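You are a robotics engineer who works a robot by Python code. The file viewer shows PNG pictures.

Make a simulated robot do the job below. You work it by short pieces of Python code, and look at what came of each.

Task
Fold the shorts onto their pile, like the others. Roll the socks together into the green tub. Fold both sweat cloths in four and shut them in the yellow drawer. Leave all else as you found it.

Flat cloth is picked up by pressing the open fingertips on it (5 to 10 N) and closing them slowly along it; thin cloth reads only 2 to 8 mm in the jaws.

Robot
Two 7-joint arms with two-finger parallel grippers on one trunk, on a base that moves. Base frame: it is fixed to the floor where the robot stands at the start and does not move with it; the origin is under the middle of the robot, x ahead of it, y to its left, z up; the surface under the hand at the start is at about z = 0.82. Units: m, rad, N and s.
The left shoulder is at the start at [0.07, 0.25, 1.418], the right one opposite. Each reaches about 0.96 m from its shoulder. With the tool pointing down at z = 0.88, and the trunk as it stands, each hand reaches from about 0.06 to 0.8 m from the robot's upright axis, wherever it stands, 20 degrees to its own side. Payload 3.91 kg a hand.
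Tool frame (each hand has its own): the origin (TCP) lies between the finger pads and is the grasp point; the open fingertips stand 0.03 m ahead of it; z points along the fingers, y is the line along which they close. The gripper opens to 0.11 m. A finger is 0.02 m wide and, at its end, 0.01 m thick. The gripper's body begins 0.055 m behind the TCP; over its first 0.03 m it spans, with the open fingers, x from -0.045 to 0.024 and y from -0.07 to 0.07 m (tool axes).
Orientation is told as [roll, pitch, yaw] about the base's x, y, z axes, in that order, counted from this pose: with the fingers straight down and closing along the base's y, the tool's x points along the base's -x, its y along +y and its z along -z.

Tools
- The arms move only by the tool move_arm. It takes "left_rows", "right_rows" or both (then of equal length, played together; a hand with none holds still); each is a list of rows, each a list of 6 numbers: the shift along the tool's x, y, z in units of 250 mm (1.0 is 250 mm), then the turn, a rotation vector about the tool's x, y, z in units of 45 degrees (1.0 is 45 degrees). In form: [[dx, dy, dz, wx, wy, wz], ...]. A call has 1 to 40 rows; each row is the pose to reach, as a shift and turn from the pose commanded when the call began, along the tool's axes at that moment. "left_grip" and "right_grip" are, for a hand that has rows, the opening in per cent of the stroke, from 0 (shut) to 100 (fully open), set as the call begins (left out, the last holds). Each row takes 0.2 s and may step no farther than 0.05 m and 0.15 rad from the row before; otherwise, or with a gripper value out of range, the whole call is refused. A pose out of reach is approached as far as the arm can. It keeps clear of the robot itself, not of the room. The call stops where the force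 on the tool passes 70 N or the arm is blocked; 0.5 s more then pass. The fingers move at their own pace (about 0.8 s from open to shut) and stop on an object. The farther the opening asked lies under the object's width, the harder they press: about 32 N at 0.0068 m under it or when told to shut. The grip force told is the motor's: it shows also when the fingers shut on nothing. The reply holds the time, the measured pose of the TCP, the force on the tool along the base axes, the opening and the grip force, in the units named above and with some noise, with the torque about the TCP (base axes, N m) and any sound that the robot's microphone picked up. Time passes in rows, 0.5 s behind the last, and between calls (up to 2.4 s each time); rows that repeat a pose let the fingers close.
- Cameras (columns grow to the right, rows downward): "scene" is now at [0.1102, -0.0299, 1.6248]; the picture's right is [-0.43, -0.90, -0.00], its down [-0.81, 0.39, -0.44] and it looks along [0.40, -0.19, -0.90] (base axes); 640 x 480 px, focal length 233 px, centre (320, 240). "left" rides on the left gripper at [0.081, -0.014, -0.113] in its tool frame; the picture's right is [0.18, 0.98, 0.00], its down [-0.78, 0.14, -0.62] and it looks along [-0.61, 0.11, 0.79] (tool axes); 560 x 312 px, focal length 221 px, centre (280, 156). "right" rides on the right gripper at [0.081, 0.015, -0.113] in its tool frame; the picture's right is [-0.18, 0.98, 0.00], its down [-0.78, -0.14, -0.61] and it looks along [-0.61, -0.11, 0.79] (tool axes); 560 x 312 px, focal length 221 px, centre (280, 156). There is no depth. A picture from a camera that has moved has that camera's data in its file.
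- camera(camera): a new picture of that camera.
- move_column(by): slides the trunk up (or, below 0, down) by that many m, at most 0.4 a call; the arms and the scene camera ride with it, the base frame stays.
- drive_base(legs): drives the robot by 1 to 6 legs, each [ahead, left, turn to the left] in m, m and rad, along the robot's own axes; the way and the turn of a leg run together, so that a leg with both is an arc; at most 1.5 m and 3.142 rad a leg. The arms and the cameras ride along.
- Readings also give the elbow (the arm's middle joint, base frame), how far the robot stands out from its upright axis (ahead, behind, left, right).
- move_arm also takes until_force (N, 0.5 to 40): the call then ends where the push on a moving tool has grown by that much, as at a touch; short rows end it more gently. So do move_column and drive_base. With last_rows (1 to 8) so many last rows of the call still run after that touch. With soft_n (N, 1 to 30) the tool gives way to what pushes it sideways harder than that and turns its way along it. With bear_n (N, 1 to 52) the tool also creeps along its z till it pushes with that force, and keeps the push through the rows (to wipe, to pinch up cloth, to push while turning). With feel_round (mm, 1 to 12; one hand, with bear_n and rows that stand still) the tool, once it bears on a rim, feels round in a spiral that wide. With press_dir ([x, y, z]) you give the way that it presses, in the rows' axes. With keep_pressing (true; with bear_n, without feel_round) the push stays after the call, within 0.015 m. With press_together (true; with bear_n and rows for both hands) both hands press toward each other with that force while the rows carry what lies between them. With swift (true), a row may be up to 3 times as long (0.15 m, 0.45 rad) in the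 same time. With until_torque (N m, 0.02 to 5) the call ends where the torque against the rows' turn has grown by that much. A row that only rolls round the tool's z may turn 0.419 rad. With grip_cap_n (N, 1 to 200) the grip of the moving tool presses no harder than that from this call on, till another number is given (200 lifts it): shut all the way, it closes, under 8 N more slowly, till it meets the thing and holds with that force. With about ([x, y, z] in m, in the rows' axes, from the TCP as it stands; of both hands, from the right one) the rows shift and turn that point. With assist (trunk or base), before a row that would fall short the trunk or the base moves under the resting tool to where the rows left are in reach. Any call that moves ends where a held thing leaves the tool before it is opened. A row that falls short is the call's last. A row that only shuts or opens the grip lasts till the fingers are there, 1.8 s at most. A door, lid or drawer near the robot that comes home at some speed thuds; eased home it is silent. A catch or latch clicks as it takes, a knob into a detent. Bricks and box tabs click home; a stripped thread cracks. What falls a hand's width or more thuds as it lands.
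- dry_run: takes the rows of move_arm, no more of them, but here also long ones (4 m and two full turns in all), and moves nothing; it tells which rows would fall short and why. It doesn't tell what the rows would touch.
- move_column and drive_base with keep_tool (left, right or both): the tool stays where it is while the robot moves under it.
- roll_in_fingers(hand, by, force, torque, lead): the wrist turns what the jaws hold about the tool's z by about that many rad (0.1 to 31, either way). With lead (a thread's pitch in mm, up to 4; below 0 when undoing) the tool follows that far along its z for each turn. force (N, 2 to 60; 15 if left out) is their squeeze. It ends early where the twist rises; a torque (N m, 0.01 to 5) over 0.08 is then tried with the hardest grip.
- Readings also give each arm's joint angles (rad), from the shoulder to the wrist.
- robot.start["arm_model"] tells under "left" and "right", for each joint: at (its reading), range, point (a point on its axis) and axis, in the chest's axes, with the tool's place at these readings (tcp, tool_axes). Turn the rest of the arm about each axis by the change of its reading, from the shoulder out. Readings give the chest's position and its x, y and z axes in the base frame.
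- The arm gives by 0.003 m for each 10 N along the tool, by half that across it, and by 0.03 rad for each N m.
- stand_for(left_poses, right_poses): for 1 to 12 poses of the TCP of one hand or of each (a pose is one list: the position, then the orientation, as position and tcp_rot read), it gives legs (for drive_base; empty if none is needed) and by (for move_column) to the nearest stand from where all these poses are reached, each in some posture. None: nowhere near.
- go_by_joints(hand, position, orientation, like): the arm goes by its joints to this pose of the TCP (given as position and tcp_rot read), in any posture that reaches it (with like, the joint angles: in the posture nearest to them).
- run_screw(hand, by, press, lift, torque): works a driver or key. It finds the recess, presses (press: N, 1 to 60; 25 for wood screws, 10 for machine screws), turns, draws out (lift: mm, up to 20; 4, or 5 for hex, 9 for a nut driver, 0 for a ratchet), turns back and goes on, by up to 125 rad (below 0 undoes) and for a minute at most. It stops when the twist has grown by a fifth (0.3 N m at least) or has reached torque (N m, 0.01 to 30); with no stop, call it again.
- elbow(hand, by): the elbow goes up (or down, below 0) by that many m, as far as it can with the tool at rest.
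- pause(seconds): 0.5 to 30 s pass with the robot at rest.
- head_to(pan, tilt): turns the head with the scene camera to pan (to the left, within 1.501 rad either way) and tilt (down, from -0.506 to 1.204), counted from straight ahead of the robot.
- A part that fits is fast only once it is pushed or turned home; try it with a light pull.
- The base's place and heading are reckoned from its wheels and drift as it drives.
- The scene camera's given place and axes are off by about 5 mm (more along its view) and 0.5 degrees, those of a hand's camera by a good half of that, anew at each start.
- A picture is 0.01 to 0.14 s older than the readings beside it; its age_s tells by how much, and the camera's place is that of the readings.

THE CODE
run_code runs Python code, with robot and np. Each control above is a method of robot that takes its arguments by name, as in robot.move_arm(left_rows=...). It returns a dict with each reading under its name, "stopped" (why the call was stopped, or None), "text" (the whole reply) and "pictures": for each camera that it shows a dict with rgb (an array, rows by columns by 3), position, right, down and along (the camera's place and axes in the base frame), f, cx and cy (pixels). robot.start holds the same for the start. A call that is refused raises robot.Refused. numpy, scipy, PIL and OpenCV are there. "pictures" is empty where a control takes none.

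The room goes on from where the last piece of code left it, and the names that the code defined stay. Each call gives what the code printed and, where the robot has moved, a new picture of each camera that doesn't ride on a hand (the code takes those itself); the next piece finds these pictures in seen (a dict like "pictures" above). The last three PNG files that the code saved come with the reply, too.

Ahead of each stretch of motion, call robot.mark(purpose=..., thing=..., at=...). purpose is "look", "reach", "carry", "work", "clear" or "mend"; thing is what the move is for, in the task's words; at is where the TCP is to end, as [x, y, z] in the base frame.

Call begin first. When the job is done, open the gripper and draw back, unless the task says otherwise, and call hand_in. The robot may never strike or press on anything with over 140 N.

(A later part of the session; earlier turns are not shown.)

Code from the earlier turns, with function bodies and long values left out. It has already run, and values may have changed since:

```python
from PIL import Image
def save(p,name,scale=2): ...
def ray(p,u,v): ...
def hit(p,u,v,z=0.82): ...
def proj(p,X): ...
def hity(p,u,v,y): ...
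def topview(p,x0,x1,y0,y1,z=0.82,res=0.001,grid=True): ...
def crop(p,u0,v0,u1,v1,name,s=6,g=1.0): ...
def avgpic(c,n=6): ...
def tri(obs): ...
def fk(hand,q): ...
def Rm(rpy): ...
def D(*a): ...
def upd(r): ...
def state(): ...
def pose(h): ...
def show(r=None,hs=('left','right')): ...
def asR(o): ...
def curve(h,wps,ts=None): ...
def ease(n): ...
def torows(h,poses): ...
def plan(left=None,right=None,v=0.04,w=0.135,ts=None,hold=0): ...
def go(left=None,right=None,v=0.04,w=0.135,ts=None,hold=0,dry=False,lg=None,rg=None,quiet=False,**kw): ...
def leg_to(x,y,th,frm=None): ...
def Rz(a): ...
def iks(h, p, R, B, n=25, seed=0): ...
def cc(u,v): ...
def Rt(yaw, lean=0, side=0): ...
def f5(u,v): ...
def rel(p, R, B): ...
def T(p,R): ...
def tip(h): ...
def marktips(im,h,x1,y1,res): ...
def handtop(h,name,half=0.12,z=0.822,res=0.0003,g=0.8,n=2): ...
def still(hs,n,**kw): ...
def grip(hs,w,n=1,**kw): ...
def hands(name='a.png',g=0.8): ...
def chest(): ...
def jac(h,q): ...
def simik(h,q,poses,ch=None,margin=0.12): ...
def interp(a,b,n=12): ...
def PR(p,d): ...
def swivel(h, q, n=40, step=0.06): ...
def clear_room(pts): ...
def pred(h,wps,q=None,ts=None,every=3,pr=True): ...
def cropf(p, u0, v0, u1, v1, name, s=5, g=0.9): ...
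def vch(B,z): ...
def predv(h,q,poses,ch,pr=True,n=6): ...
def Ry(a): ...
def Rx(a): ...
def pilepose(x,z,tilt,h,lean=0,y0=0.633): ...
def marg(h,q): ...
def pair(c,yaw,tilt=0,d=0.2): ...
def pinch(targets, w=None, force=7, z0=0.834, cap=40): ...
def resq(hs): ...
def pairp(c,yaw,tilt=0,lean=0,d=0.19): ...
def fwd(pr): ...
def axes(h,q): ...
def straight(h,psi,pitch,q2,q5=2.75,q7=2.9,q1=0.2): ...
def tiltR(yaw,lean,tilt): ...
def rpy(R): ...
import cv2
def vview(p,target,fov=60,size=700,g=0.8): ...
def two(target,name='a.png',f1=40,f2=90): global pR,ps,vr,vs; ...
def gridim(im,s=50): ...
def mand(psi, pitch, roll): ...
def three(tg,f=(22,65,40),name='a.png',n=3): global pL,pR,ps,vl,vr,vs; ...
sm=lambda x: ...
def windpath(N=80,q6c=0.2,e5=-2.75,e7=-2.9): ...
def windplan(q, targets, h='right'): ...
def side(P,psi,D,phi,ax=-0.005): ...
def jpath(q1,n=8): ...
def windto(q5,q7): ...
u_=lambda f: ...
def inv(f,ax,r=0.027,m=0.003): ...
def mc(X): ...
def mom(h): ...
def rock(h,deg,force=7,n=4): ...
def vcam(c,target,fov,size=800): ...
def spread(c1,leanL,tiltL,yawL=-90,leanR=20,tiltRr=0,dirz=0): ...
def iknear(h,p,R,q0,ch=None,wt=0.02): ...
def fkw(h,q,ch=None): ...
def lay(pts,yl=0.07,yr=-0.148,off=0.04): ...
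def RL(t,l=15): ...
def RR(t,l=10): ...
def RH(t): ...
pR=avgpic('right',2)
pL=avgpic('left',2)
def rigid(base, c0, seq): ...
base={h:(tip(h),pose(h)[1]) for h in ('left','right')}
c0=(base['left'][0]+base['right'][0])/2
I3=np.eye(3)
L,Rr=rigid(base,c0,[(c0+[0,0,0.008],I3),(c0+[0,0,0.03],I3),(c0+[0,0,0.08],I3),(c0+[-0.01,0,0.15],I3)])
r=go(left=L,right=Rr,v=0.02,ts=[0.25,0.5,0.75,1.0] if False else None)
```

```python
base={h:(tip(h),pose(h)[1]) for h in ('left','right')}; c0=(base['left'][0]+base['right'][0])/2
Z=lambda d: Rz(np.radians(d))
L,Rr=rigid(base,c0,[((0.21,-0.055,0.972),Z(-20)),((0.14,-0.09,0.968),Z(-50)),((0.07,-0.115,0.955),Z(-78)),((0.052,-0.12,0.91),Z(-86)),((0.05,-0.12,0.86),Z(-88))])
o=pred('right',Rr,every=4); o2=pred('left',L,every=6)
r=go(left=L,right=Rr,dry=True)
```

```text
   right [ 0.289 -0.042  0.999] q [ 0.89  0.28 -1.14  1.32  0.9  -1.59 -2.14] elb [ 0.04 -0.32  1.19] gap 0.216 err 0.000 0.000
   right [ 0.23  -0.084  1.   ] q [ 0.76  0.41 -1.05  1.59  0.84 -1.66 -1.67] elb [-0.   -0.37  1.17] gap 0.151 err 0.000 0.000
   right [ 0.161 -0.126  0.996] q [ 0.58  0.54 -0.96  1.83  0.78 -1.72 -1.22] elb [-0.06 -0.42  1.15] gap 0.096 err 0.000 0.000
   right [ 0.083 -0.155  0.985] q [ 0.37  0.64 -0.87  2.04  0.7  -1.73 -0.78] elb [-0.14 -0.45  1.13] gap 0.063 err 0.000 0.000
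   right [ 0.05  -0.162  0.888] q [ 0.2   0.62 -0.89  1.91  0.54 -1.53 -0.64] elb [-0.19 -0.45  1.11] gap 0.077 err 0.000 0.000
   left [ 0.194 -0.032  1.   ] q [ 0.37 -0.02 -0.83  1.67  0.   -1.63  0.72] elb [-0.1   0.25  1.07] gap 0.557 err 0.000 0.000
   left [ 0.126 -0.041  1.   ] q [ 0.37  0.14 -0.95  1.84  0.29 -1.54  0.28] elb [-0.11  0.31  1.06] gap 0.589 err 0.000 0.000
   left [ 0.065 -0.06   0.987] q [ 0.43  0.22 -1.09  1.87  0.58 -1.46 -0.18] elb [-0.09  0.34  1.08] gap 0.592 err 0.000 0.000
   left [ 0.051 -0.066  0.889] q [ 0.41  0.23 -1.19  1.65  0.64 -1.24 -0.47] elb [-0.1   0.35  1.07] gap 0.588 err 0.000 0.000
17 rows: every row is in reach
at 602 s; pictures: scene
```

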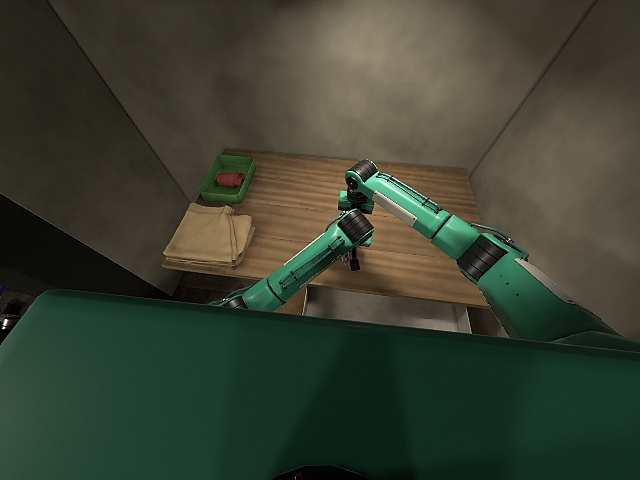

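```python
robot.mark(purpose='carry',thing='purple sweat cloth, into the yellow drawer',at=list(Rr[-1][0]))
r=go(left=L,right=Rr,v=0.025,w=0.09)
pR=avgpic('right',3); pL=avgpic('left',3); ps=avgpic('scene',4)
Image.fromarray(np.hstack([gridim(cv2.resize(p['rgb'],None,fx=1.6,fy=1.6,interpolation=cv2.INTER_CUBIC)) for p in (pL,pR)])).save('b.png')
vs=vview(ps,np.array([0.05,-0.12,0.8]),26,size=800,g=0.7); Image.fromarray(gridim(vs['rgb'])).save('a.png'); print(tip('left'),tip('right'))
```

```text
t 608.0 stopped None base [-0.337, 0.0246, 0.001] chest z 1.4345 out [0.445, 0.29, 0.396, 0.555]
  left [0.0501, -0.0644, 0.8878] [ -0.1 -22.6 -91.9] F [0.5, -1.9, -0.1] w 0.0032 gf 4.9 elb [-0.1026, 0.3434, 1.0732] q [0.398, 0.23, -1.18, 1.651, 0.63, -1.241, -0.468]
  right [0.0485, -0.1626, 0.8852] [-0.2 -0.2 88. ] F [0.1, 0.9, 0.3] w 0.0016 gf 31.6 elb [-0.1905, -0.4496, 1.1085] q [0.204, 0.625, -0.902, 1.909, 0.538, -1.522, -0.621]
  ["left joints allow a turn about the tool's z of: [3.84, -2.269]", "right joints allow a turn about the tool's z of: [3.316, -3.316]", 'stops so far: 5']
[ 0.0497 -0.0759  0.8601] [ 0.0486 -0.1625  0.8552]
at 609 s; pictures: scene, b.png, a.png
```

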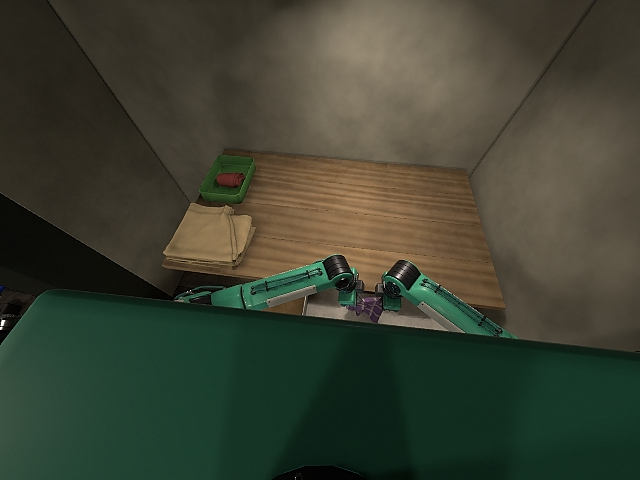

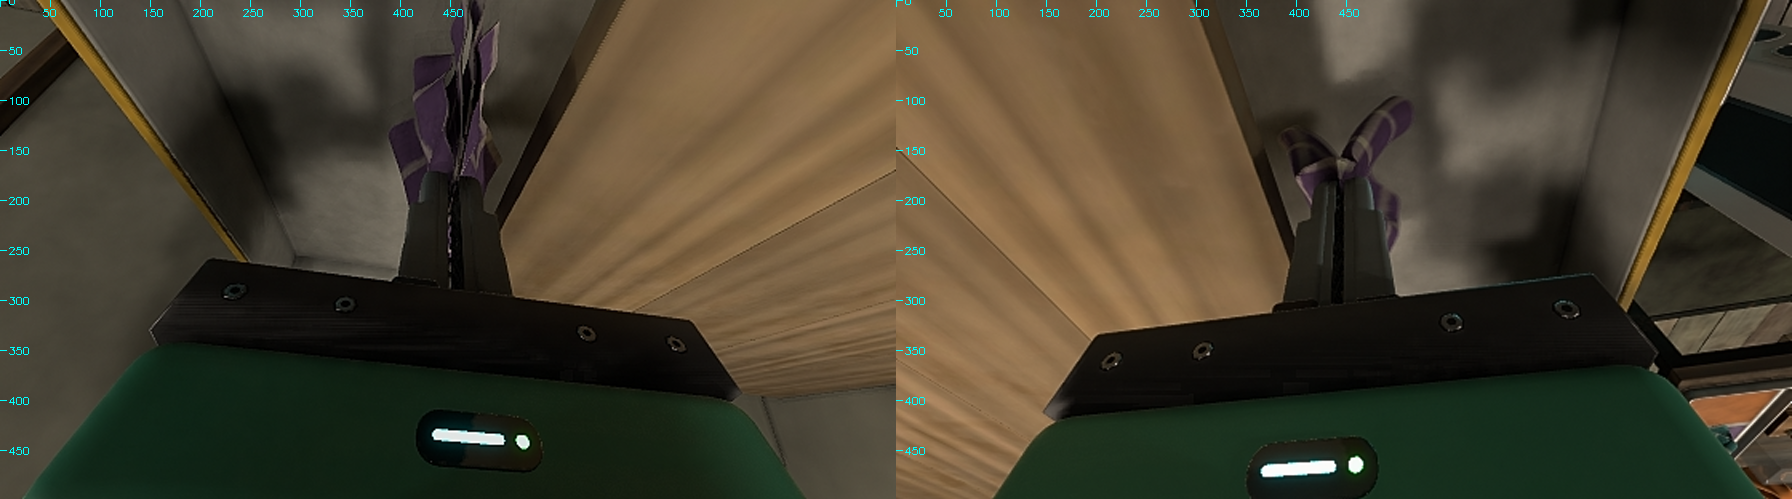

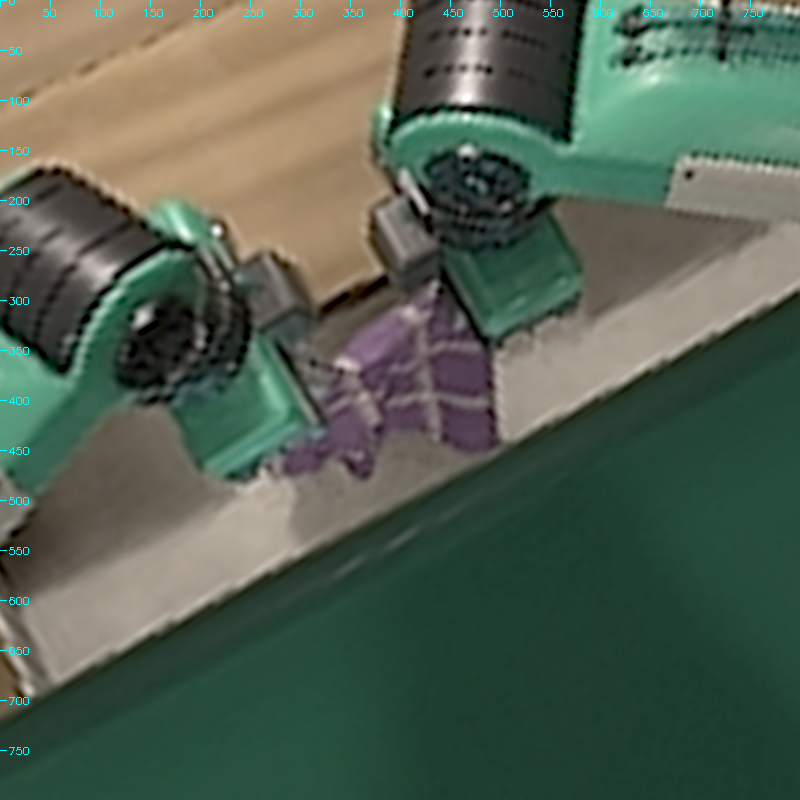

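```python
k=1/1.6
for z in (0.77,0.78,0.79): print('top inner',z,hit(pL,150*k,125*k,z).round(3),hit(pR,790*k,152*k,z).round(3),'outer',hit(pL,140*k,125*k,z).round(3),hit(pR,808*k,152*k,z).round(3))
for z in (0.69,0.70,0.71,0.72): print('floor',z,hit(pL,222*k,100*k,z).round(3),hit(pL,295*k,257*k,z).round(3),hit(pR,712*k,100*k,z).round(3),hit(pR,680*k,240*k,z).round(3))
vl=vview(pL,np.array([-0.1,-0.25,0.73]),50,size=800,g=0.5); vr=vview(pR,np.array([-0.1,-0.05,0.73]),50,size=800,g=0.5)
Image.fromarray(np.hstack([gridim(vl['rgb']),gridim(vr['rgb'])])).save('a.png')
```

```text
top inner 0.77 [-0.167 -0.155  0.77 ] [-0.174 -0.102  0.77 ] outer [-0.175 -0.156  0.77 ] [-0.186 -0.099  0.77 ]
top inner 0.78 [-0.156 -0.144  0.78 ] [-0.165 -0.108  0.78 ] outer [-0.164 -0.145  0.78 ] [-0.176 -0.105  0.78 ]
top inner 0.79 [-0.145 -0.133  0.79 ] [-0.156 -0.114  0.79 ] outer [-0.152 -0.134  0.79 ] [-0.167 -0.112  0.79 ]
floor 0.69 [-0.162 -0.194  0.69 ] [-0.171 -0.513  0.69 ] [-0.166 -0.115  0.69 ] [-0.166  0.033  0.69 ]
floor 0.7 [-0.155 -0.185  0.7  ] [-0.164 -0.492  0.7  ] [-0.159 -0.119  0.7  ] [-0.16   0.024  0.7  ]
floor 0.71 [-0.148 -0.176  0.71 ] [-0.156 -0.471  0.71 ] [-0.153 -0.123  0.71 ] [-0.154  0.015  0.71 ]
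floor 0.72 [-0.14  -0.167  0.72 ] [-0.148 -0.45   0.72 ] [-0.146 -0.128  0.72 ] [-0.147  0.006  0.72 ]
at 609 s; pictures: a.png
```

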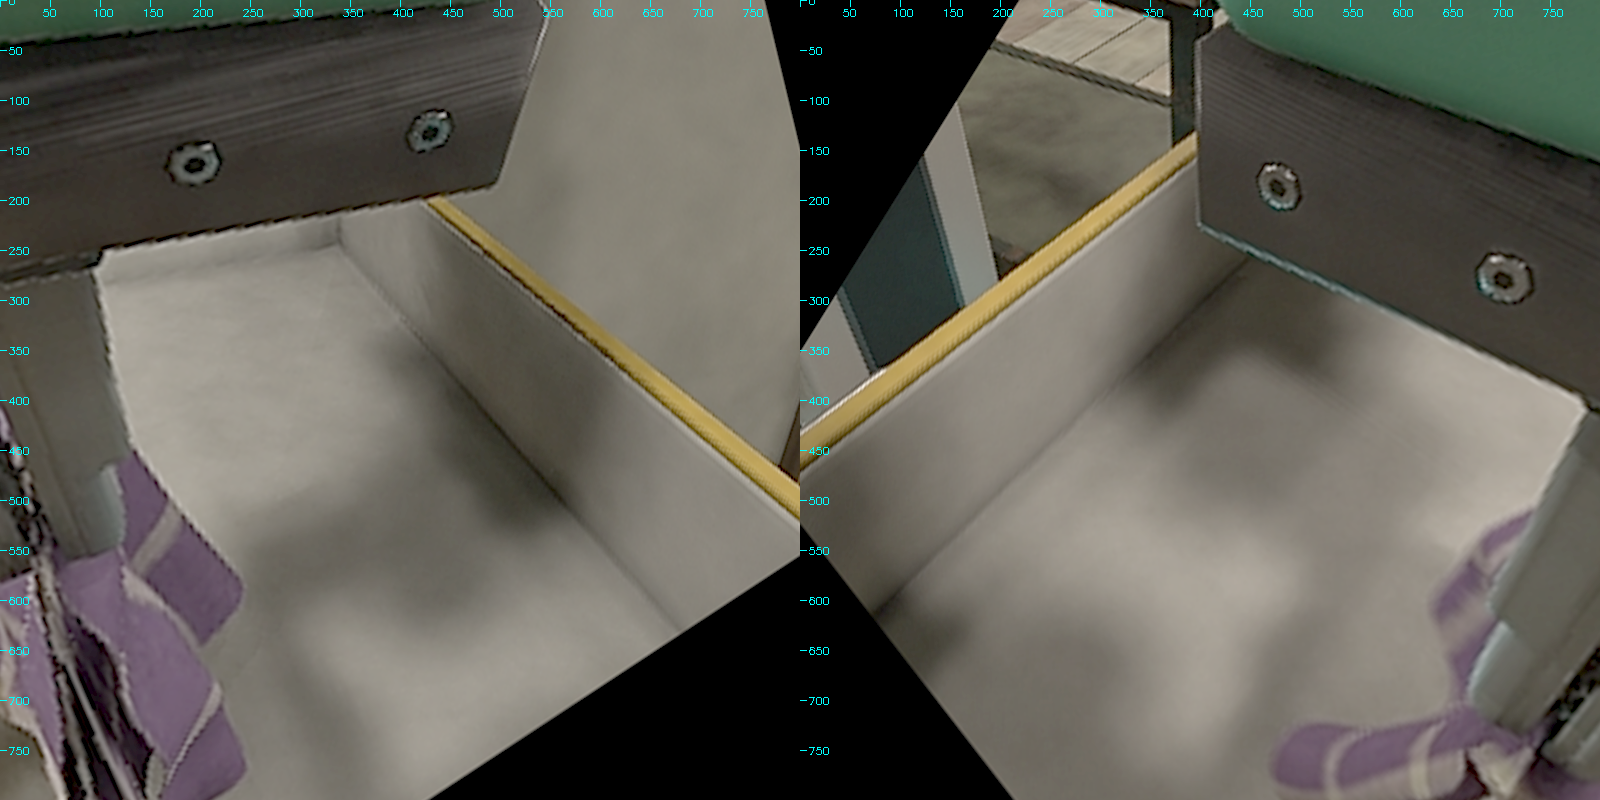

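```python
print(hit(pR,305*k,10*k,0.82),hit(pR,385*k,225*k,0.82),hit(pL,625*k,0*k,0.82),hit(pL,512*k,212*k,0.82))
base={h:(tip(h),pose(h)[1]) for h in ('left','right')}; c0=(base['left'][0]+base['right'][0])/2; print(c0)
y=-0.12
L,Rr=rigid(base,c0,[((0.076,y,0.835),Ry(-22)),((0.068,y,0.808),Ry(-25)),((0.03,y,0.79),Ry(-22)),((-0.01,y,0.773),Ry(-15)),((-0.042,y,0.752),Ry(-7)),((-0.063,y,0.728),Ry(0))])
o=pred('right',Rr,every=4); o2=pred('left',L,every=6)
r=go(left=L,right=Rr,dry=True)
```

```text
[ 0.0913 -0.244   0.82  ] [ 0.0934 -0.1336  0.82  ] [ 0.0984 -0.0041  0.82  ] [ 0.0961 -0.1328  0.82  ]
[ 0.0491 -0.1192  0.8576]
   right [ 0.055 -0.163  0.885] q [ 0.2   0.63 -0.91  1.91  0.49 -1.48 -0.62] elb [-0.19 -0.45  1.11] gap 0.075 err 0.000 0.000
   right [ 0.048 -0.163  0.827] q [ 0.04  0.63 -0.96  1.84  0.01 -1.11 -0.45] elb [-0.24 -0.45  1.1 ] gap 0.101 err 0.000 0.000
   right [-0.058 -0.163  0.765] q [-0.01  0.62 -1.02  1.75  0.28 -1.19 -0.53] elb [-0.26 -0.45  1.1 ] gap 0.110 err 0.000 0.000
   right [-0.064 -0.163  0.756] q [-0.    0.61 -1.02  1.72  0.32 -1.2  -0.56] elb [-0.26 -0.44  1.1 ] gap 0.114 err 0.000 0.000
   left [ 0.056 -0.065  0.887] q [ 0.4   0.23 -1.19  1.65  0.58 -1.21 -0.47] elb [-0.1   0.35  1.07] gap 0.588 err 0.000 0.000
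   left [-0.02  -0.065  0.8  ] q [ 0.21  0.24 -1.3   1.58  0.17 -0.96 -0.35] elb [-0.18  0.35  1.05] gap 0.588 err 0.000 0.000
   left [-0.062 -0.065  0.758] q [ 0.21  0.22 -1.32  1.45  0.44 -0.94 -0.43] elb [-0.18  0.34  1.05] gap 0.588 err 0.000 0.000
10 rows: every row is in reach
at 609 s; pictures: scene
```

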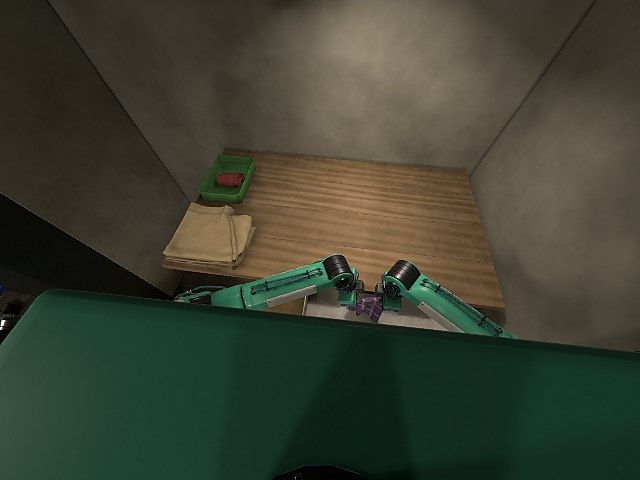

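```python
L,Rr=rigid(base,c0,[((0.064,y,0.835),Ry(-20)),((0.060,y,0.808),Ry(-25)),((0.022,y,0.79),Ry(-22)),((-0.018,y,0.773),Ry(-15)),((-0.05,y,0.752),Ry(-7)),((-0.070,y,0.729),Ry(0))])
robot.mark(purpose='carry',thing='purple sweat cloth, lay flat in the yellow drawer',at=list(Rr[-1][0]))
r=go(left=L,right=Rr,v=0.018,w=0.1)
pR=avgpic('right',3); pL=avgpic('left',3); ps=avgpic('scene',4)
Image.fromarray(np.hstack([gridim(cv2.resize((255*(p['rgb']/255.)**0.7).astype(np.uint8),None,fx=1.6,fy=1.6,interpolation=cv2.INTER_CUBIC)) for p in (pL,pR)])).save('b.png')
print(tip('left'),tip('right'))
```

```text
t 614.1 stopped None base [-0.337, 0.0246, 0.001] chest z 1.4325 out [0.326, 0.29, 0.394, 0.552]
  left [-0.0681, -0.0672, 0.7604] [  0.1 -22.9 -91.8] F [-0.2, 0.3, -0.6] w 0.0034 gf 4.9 elb [-0.1807, 0.3435, 1.0495] q [0.202, 0.223, -1.321, 1.473, 0.421, -0.942, -0.414]
  right [-0.0701, -0.163, 0.7568] [-0.4 -0.2 87.8] F [-0.3, 0.7, 0.1] w 0.0016 gf 32.1 elb [-0.2625, -0.4424, 1.0965] q [-0.017, 0.614, -1.023, 1.745, 0.304, -1.204, -0.539]
  ["left joints allow a turn about the tool's z of: [4.014, -2.269]", "right joints allow a turn about the tool's z of: [3.142, -3.491]", 'stops so far: 5']
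[-0.0684 -0.0789  0.7328] [-0.0699 -0.1629  0.7268]
at 614 s; pictures: scene, b.png
```

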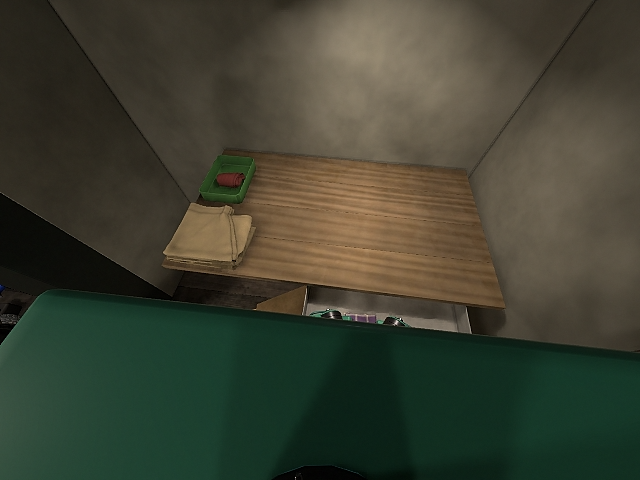

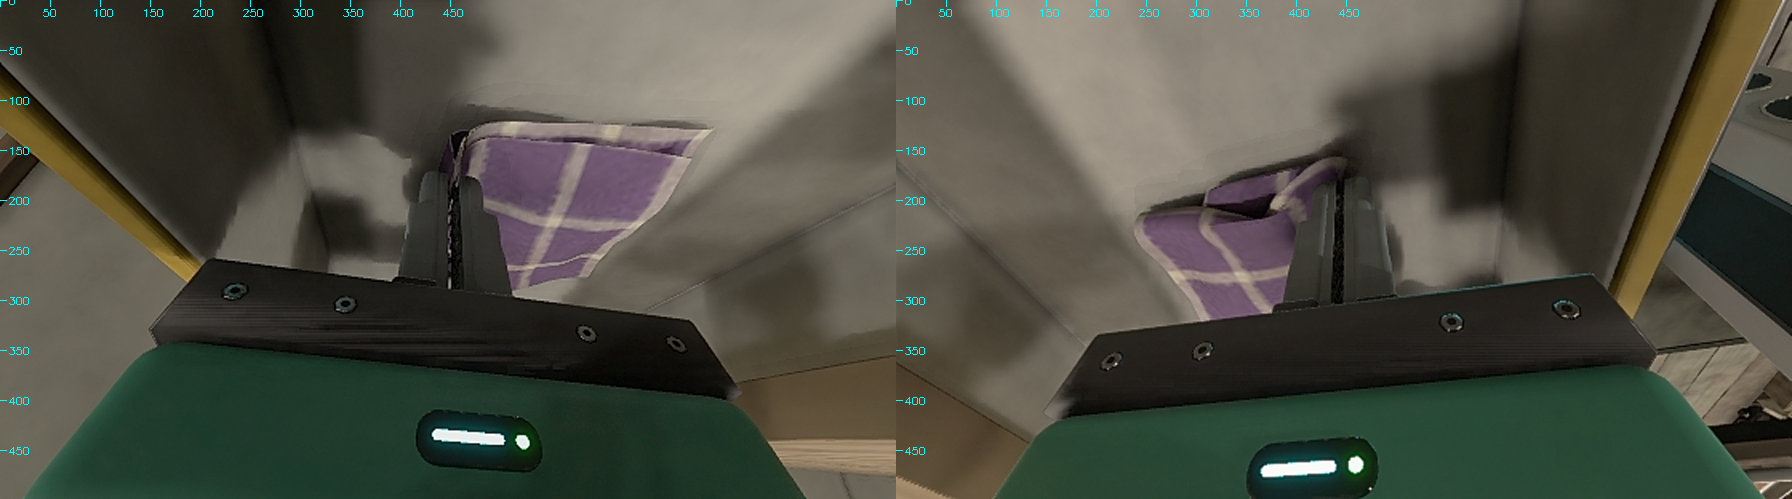

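```python
pR=avgpic('right',8); pL=avgpic('left',8)
vl=vview(pL,np.array([-0.03,-0.09,0.712]),50,size=900,g=0.55); vr=vview(pR,np.array([-0.03,-0.16,0.712]),50,size=900,g=0.55)
Image.fromarray(np.hstack([gridim(vl['rgb']),gridim(vr['rgb'])])).save('a.png')
ims=[topview(p,-0.12,0.08,-0.22,-0.02,z=0.711,res=0.00035) for p in (ps,pL,pR)]
Image.fromarray((255*(np.hstack([np.array(i) for i in ims])/255.)**0.7).astype(np.uint8)).save('b.png')
```

```text
at 614 s; pictures: a.png, b.png
```

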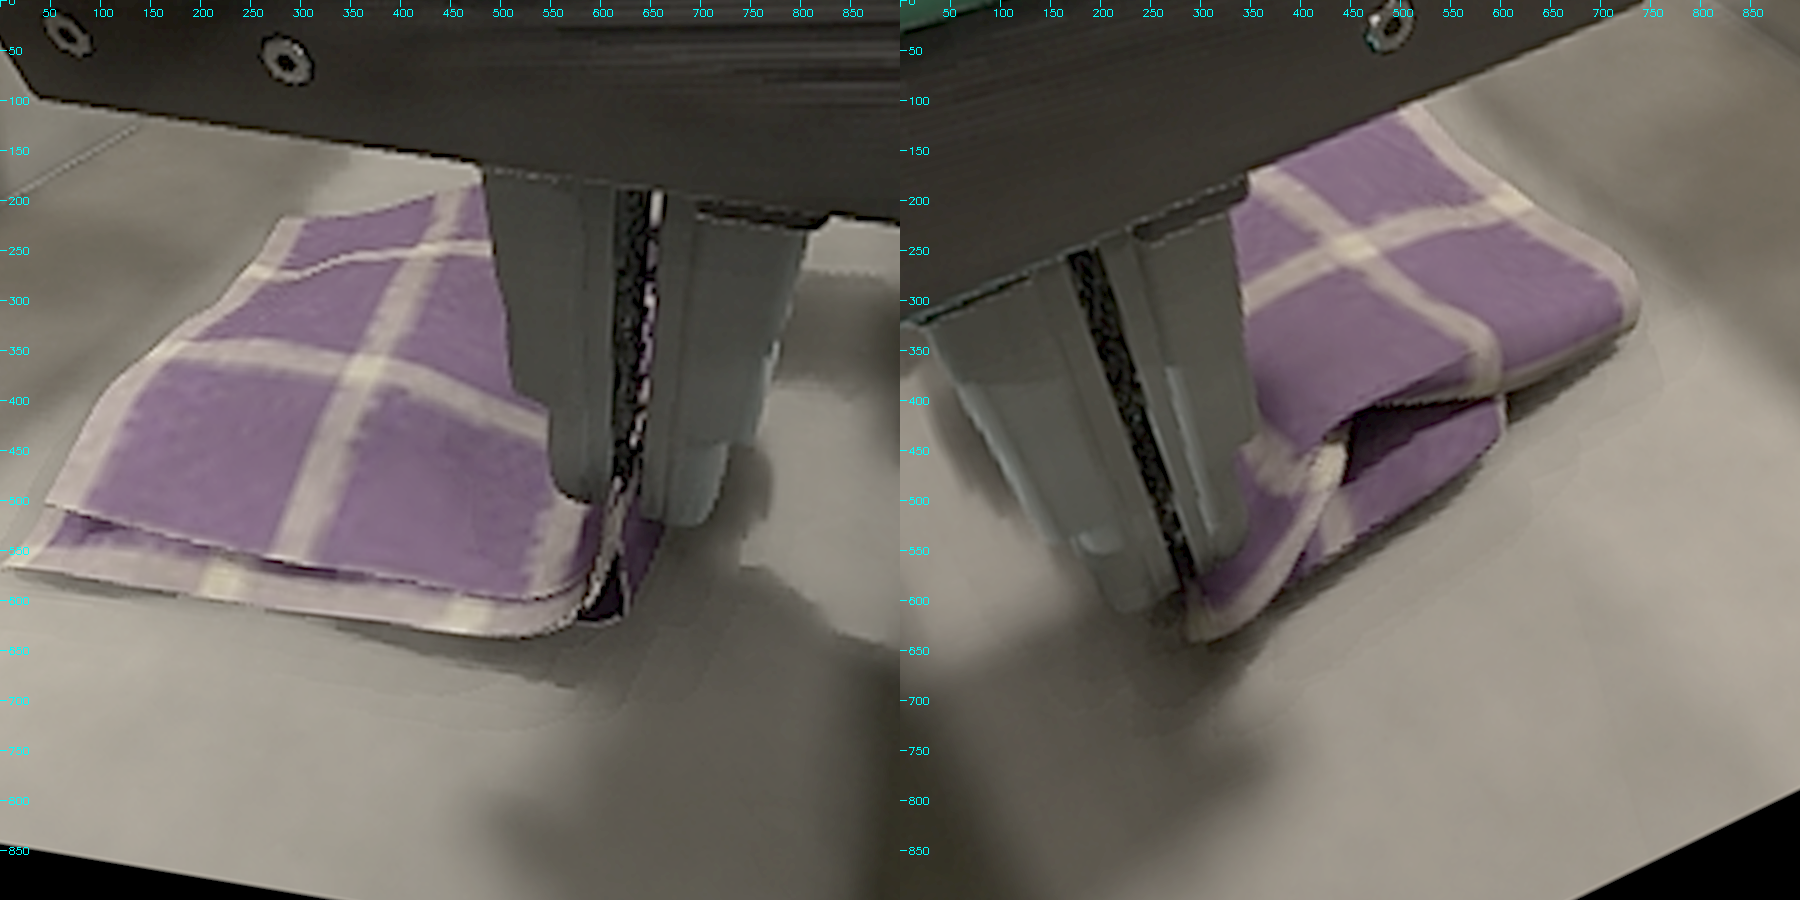

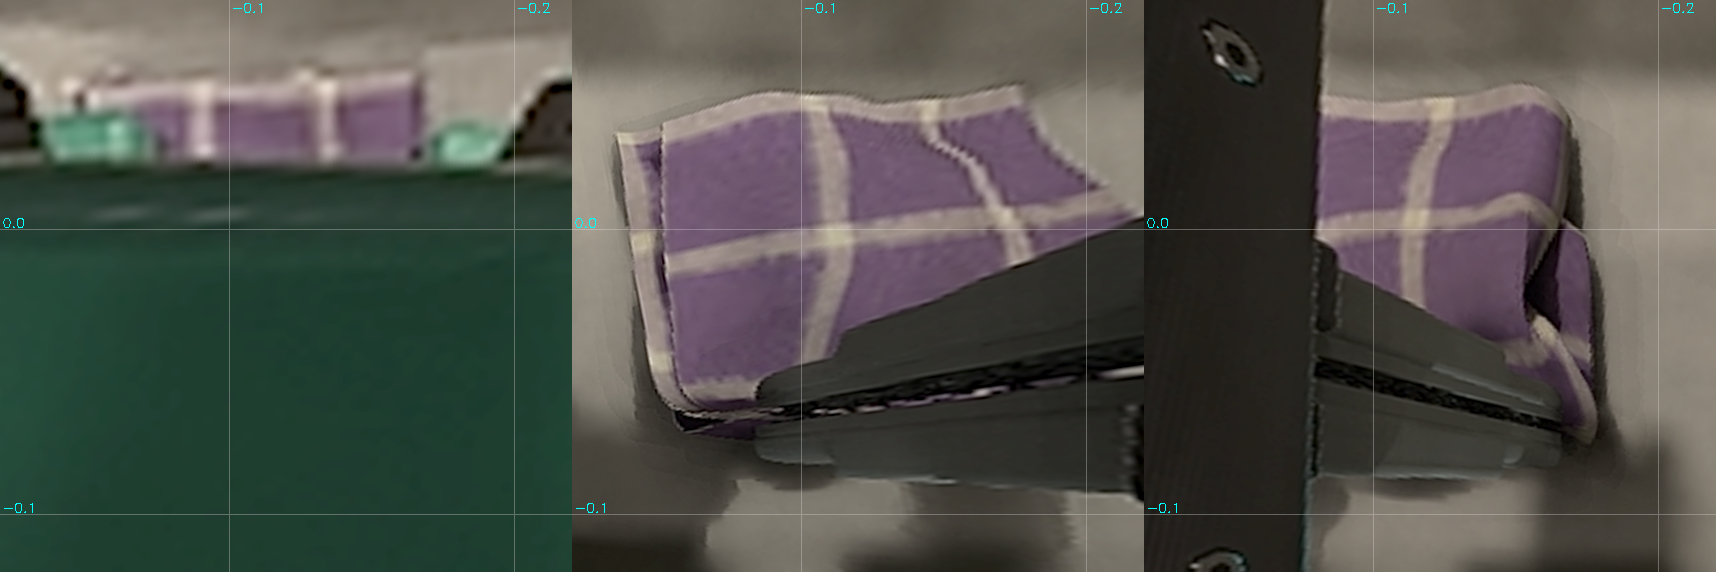

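```python
print(tri([(vl,412,250),(vr,450,243)])); print(tri([(vl,258,270),(vr,605,208)]))
for z in (0.70,0.705,0.71): print(z,hit(vl,5,567,z),hit(vl,47,503,z),hit(vr,600,432,z),hit(vr,737,300,z))
```

```text
(array([-0.0081, -0.1302,  0.732 ]), [array([3.5, 2.5]), array([ 3.2, -3.6])])
(array([ 0.033 , -0.1313,  0.7197]), [array([1.2, 1.1]), array([ 1.1, -1.4])])
0.7 [ 0.0431 -0.0431  0.7   ] [ 0.0471 -0.061   0.7   ] [ 0.0033 -0.1683  0.7   ] [ 0.0537 -0.1582  0.7   ]
0.705 [ 0.0385 -0.0395  0.705 ] [ 0.0423 -0.0567  0.705 ] [ 0.0005 -0.1705  0.705 ] [ 0.0495 -0.1607  0.705 ]
0.71 [ 0.0338 -0.036   0.71  ] [ 0.0375 -0.0524  0.71  ] [-0.0023 -0.1728  0.71  ] [ 0.0452 -0.1633  0.71  ]
at 614 s; pictures: none, as the robot has not moved
```

```python
L,Rr=rigid(base,c0,[((-0.095,y,0.73),Ry(6)),((-0.121,y,0.73),Ry(10))])
robot.mark(purpose='work',thing='purple sweat cloth, draw flat in the yellow drawer',at=list(Rr[-1][0]))
r=go(left=L,right=Rr,v=0.012,w=0.1)
pR=avgpic('right',6); pL=avgpic('left',6); ps=avgpic('scene',4)
vl=vview(pL,np.array([-0.08,-0.09,0.712]),50,size=900,g=0.55); vr=vview(pR,np.array([-0.08,-0.16,0.712]),50,size=900,g=0.55)
Image.fromarray(np.hstack([gridim(vl['rgb']),gridim(vr['rgb'])])).save('a.png')
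```

```text
t 615.7 stopped None base [-0.337, 0.0246, 0.001] chest z 1.4325 out [0.312, 0.29, 0.396, 0.556]
  left [-0.1156, -0.065, 0.7595] [-11.  -22.5 -87.8] F [0.0, -2.6, -0.1] w 0.0034 gf 4.5 elb [-0.1917, 0.3425, 1.048] q [0.175, 0.229, -1.328, 1.485, 0.571, -1.002, -0.435]
  right [-0.1176, -0.1636, 0.7597] [ 9.6  0.  88.5] F [-0.4, 3.2, -0.5] w 0.0016 gf 31.4 elb [-0.273, -0.4496, 1.098] q [-0.037, 0.627, -1.037, 1.758, 0.438, -1.286, -0.576]
  ["left joints allow a turn about the tool's z of: [3.84, -2.443]", "right joints allow a turn about the tool's z of: [3.316, -3.491]", 'stops so far: 5']
at 616 s; pictures: scene, a.png
```

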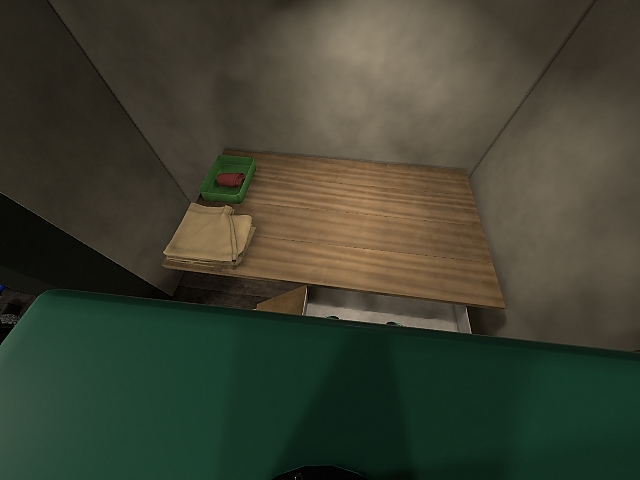

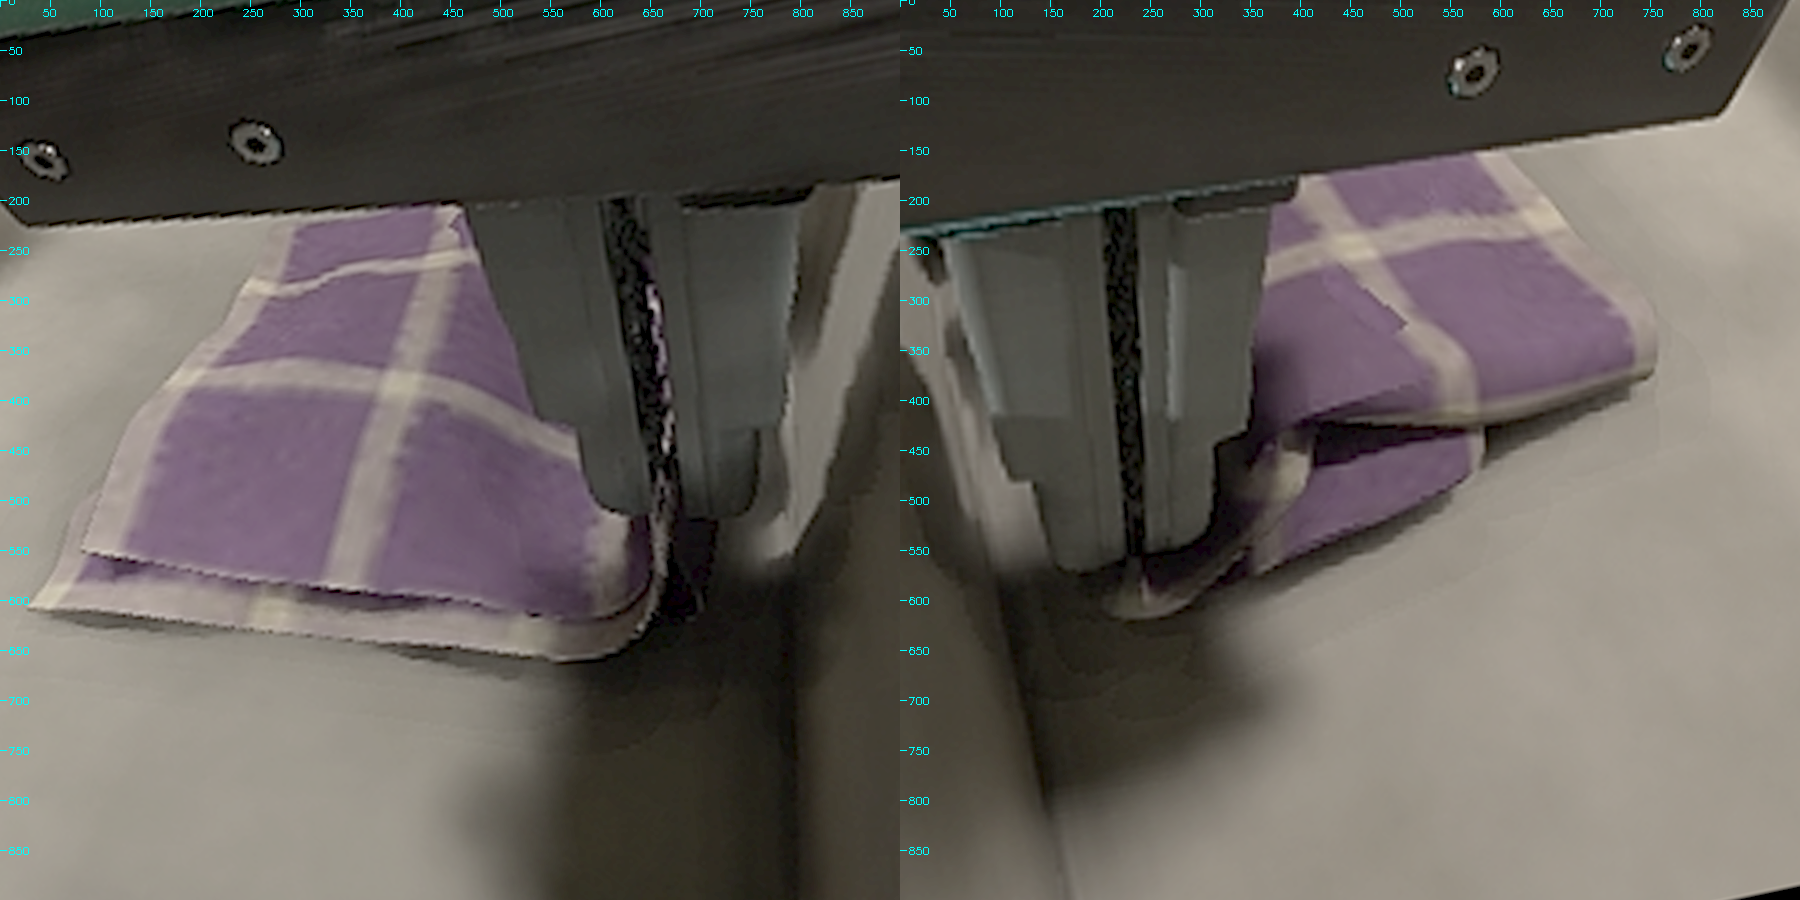

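```python
base={h:(tip(h),pose(h)[1]) for h in ('left','right')}; cc=(base['left'][0]+base['right'][0])/2
Mi=Ry(-10); base={h:(cc+Mi@(b[0]-cc)*0.985,Mi@b[1]) for h,b in base.items()}; c0=cc
L,Rr=rigid(base,c0,[((-0.108,y,0.78),Ry(10)),((-0.10,y,0.85),Ry(10)),((-0.115,y,0.91),Ry(10))])
o=pred('right',Rr,every=4); g=min(clear_room(a[1]) for a in o)
if g>0.04:
    robot.mark(purpose='mend',thing='purple sweat cloth, corner turned under',at=list(Rr[-1][0]))
    r=go(left=L,right=Rr,v=0.03)
    r=upd(robot.drive_base(legs=[[-0.10,0,0]])); show(r,['left','right'])
pR=avgpic('right',3); pL=avgpic('left',3); ps=avgpic('scene',4)
Image.fromarray(np.hstack([gridim(cv2.resize((255*(p['rgb']/255.)**0.7).astype(np.uint8),None,fx=1.6,fy=1.6,interpolation=cv2.INTER_CUBIC)) for p in (pL,pR)])).save('b.png')
print(tip('left'),tip('right'))
```

```text
right [-0.111 -0.163  0.778] q [-0.02  0.65 -1.03  1.81  0.46 -1.33 -0.57] elb [-0.27 -0.45  1.1 ] gap 0.103 err 0.000 0.000
   right [-0.105 -0.163  0.924] q [ 0.01  0.75 -0.95  2.21  0.57 -1.64 -0.46] elb [-0.25 -0.49  1.13] gap 0.068 err 0.000 0.000
   right [-0.111 -0.163  0.939] q [ 0.01  0.76 -0.95  2.26  0.58 -1.67 -0.44] elb [-0.26 -0.49  1.13] gap 0.065 err 0.000 0.000
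t 617.8 stopped None base [-0.337, 0.0246, 0.001] chest z 1.4325 out [0.318, 0.29, 0.409, 0.597]
  left [-0.1072, -0.0662, 0.9385] [-11.  -22.5 -87.8] F [-0.9, -1.1, -0.3] w 0.0034 gf 4.8 elb [-0.1626, 0.3615, 1.059] q [0.25, 0.278, -1.283, 1.977, 0.585, -1.421, -0.211]
  right [-0.1102, -0.1657, 0.9369] [10.   0.1 88.3] F [0.6, 1.7, -0.3] w 0.0016 gf 32.0 elb [-0.2552, -0.4943, 1.1307] q [0.016, 0.759, -0.958, 2.257, 0.576, -1.674, -0.428]
  ["left joints allow a turn about the tool's z of: [4.363, -2.443]", "right joints allow a turn about the tool's z of: [3.491, -3.491]", 'stops so far: 5']
t 619.9 stopped None base [-0.4392, 0.0263, -0.003] chest z 1.4344 out [0.319, 0.29, 0.409, 0.597]
  left [-0.2091, -0.066, 0.9385] [-11.1 -22.5 -87.8] F [0.9, -0.4, -0.4] w 0.0034 gf 4.9 elb [-0.2644, 0.3643, 1.0556] q [0.251, 0.278, -1.283, 1.976, 0.585, -1.421, -0.211]
  right [-0.2102, -0.1628, 0.9367] [10.   0.2 88.3] F [0.1, 1.6, 0.4] w 0.0016 gf 32.2 elb [-0.3548, -0.4888, 1.1324] q [0.017, 0.757, -0.958, 2.253, 0.576, -1.674, -0.429]
  ['stops so far: 5']
[-0.2144 -0.0775  0.9113] [-0.2154 -0.1627  0.9072]
at 622 s; pictures: scene, b.png
```

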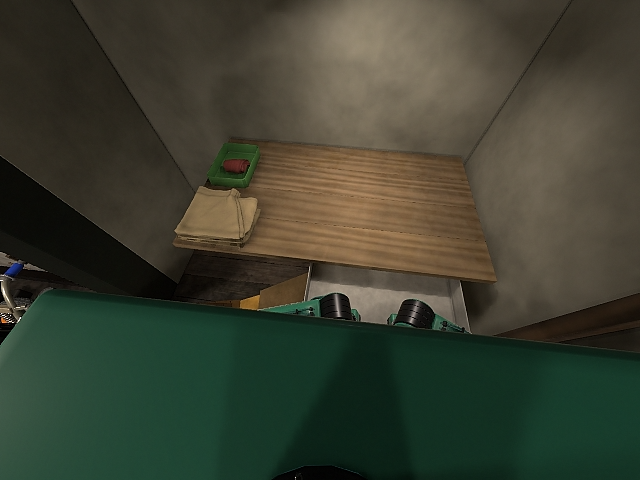

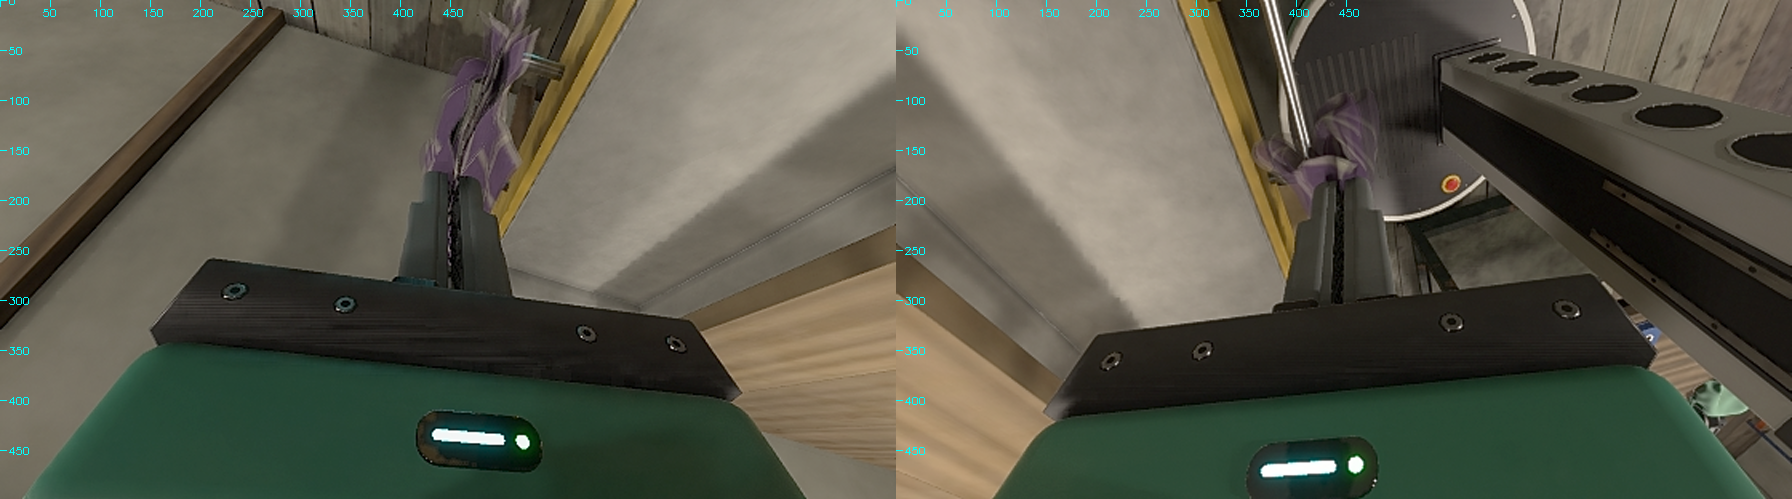

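```python
c0=cc
L,Rr=rigid(base,c0,[((-0.218,y,0.862),Ry(10)),((-0.185,y,0.836),Ry(12)),((-0.145,y,0.815),Ry(15)),((-0.11,y,0.785),Ry(18)),((-0.082,y,0.755),Ry(20)),((-0.062,y,0.735),Ry(20)),((-0.042,y,0.724),Ry(20))])
o=pred('right',Rr,every=4); g=min(clear_room(a[1]) for a in o)
if g>0.04:
    robot.mark(purpose='mend',thing='purple sweat cloth, lay flat in the yellow drawer',at=list(Rr[-1][0]))
    r=go(left=L,right=Rr,v=0.018)
pR=avgpic('right',6); pL=avgpic('left',6); ps=avgpic('scene',4)
vl=vview(pL,np.array([-0.085,-0.09,0.712]),55,size=900,g=0.5); vr=vview(pR,np.array([-0.085,-0.16,0.712]),55,size=900,g=0.5)
Image.fromarray(np.hstack([gridim(vl['rgb']),gridim(vr['rgb'])])).save('a.png'); print(tip('left'),tip('right'))
```

```text
right [-0.213 -0.163  0.916] q [ 0.    0.76 -0.97  2.2   0.55 -1.62 -0.45] elb [-0.36 -0.49  1.13] gap 0.067 err 0.000 0.000
   right [-0.118 -0.163  0.827] q [ 0.17  0.59 -0.96  1.75  0.71 -1.55 -0.68] elb [-0.3  -0.44  1.1 ] gap 0.119 err 0.000 0.000
   right [-0.033 -0.163  0.751] q [ 0.34  0.41 -0.96  1.26  0.77 -1.45 -0.91] elb [-0.23 -0.37  1.09] gap 0.165 err 0.000 0.000
t 626.8 stopped None base [-0.439, 0.0263, -0.003] chest z 1.4337 out [0.533, 0.29, 0.33, 0.485]
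  left [-0.0311, -0.065, 0.7513] [-21.6 -22.  -84.2] F [0.2, -0.5, -0.8] w 0.0034 gf 4.8 elb [-0.1821, 0.2704, 1.0793] q [0.456, 0.031, -1.143, 0.958, 1.044, -1.124, -0.871]
  right [-0.0326, -0.1623, 0.7509] [19.4  0.1 88.5] F [-0.1, 0.9, 0.8] w 0.0016 gf 32.0 elb [-0.2383, -0.3724, 1.0863] q [0.333, 0.415, -0.967, 1.279, 0.771, -1.45, -0.897]
  ["left joints allow a turn about the tool's z of: [2.094, -3.491]", "right joints allow a turn about the tool's z of: [4.538, -2.269]", 'stops so far: 5']
[-0.041  -0.0765  0.7254] [-0.0426 -0.1621  0.7226]
at 627 s; pictures: scene, a.png
```

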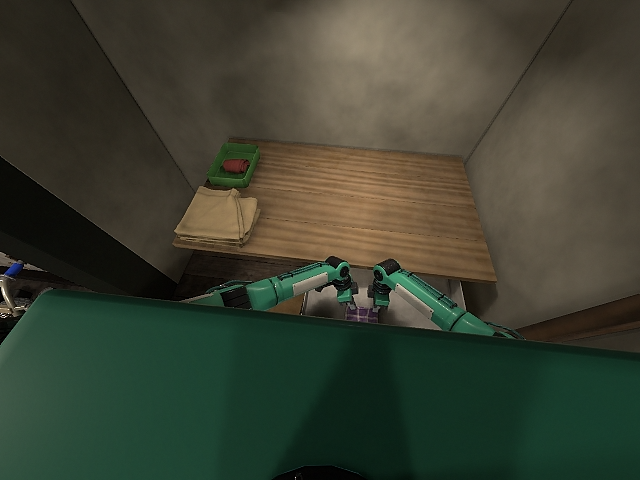

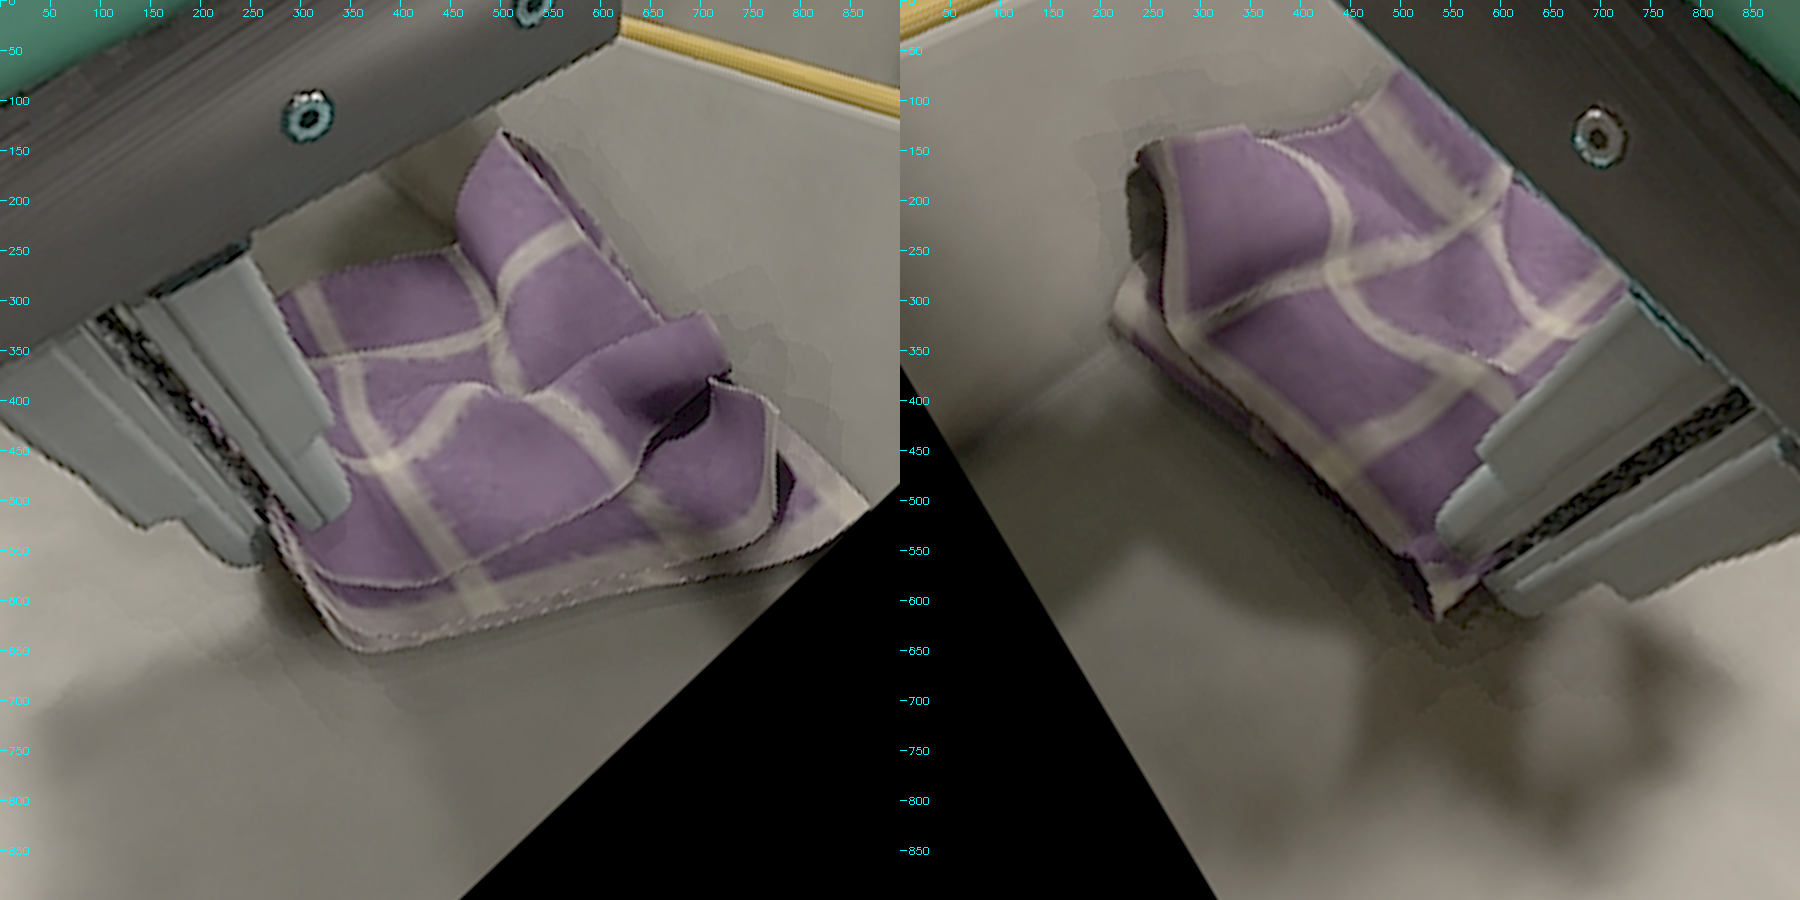

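```python
print(tri([(vl,503,131),(vr,262,143)])); print(tri([(vl,578,232),(vr,355,140)])); print(tri([(vl,497,322),(vr,440,272)])); print(tri([(vl,458,248),(vr,283,328)])); print(tri([(vl,352,357),(vr,570,378)]))
for z in (0.70,0.705,0.71): print(z,hit(vl,868,510,z),hit(vr,213,320,z),hit(vl,790,425,z))
print(hit(vl,760,60,0.785),hit(vr,40,35,0.785))
```

```text
(array([-0.1349, -0.1569,  0.7614]), [array([ 4.8, -7.2]), array([ 5.3, 11. ])])
(array([-0.1415, -0.1265,  0.743 ]), [array([ 7.1, -9.1]), array([ 5.7, 11.9])])
(array([-0.117 , -0.1266,  0.7205]), [array([ 1.5, -1.4]), array([1.2, 1.9])])
(array([-0.1263, -0.167 ,  0.7253]), [array([ 3.3, -3.5]), array([3.6, 5.6])])
(array([-0.0764, -0.13  ,  0.7172]), [array([-3.,  2.]), array([-2.6, -3.1])])
0.7 [-0.1668 -0.0429  0.7   ] [-0.1656 -0.1623  0.7   ] [-0.1763 -0.077   0.7   ]
0.705 [-0.1607 -0.0391  0.705 ] [-0.1608 -0.1648  0.705 ] [-0.1698 -0.0717  0.705 ]
0.71 [-0.1546 -0.0352  0.71  ] [-0.1561 -0.1673  0.71  ] [-0.1633 -0.0665  0.71  ]
[-0.1627 -0.098   0.785 ] [-0.1614 -0.18    0.785 ]
at 627 s; pictures: none, as the robot has not moved
```

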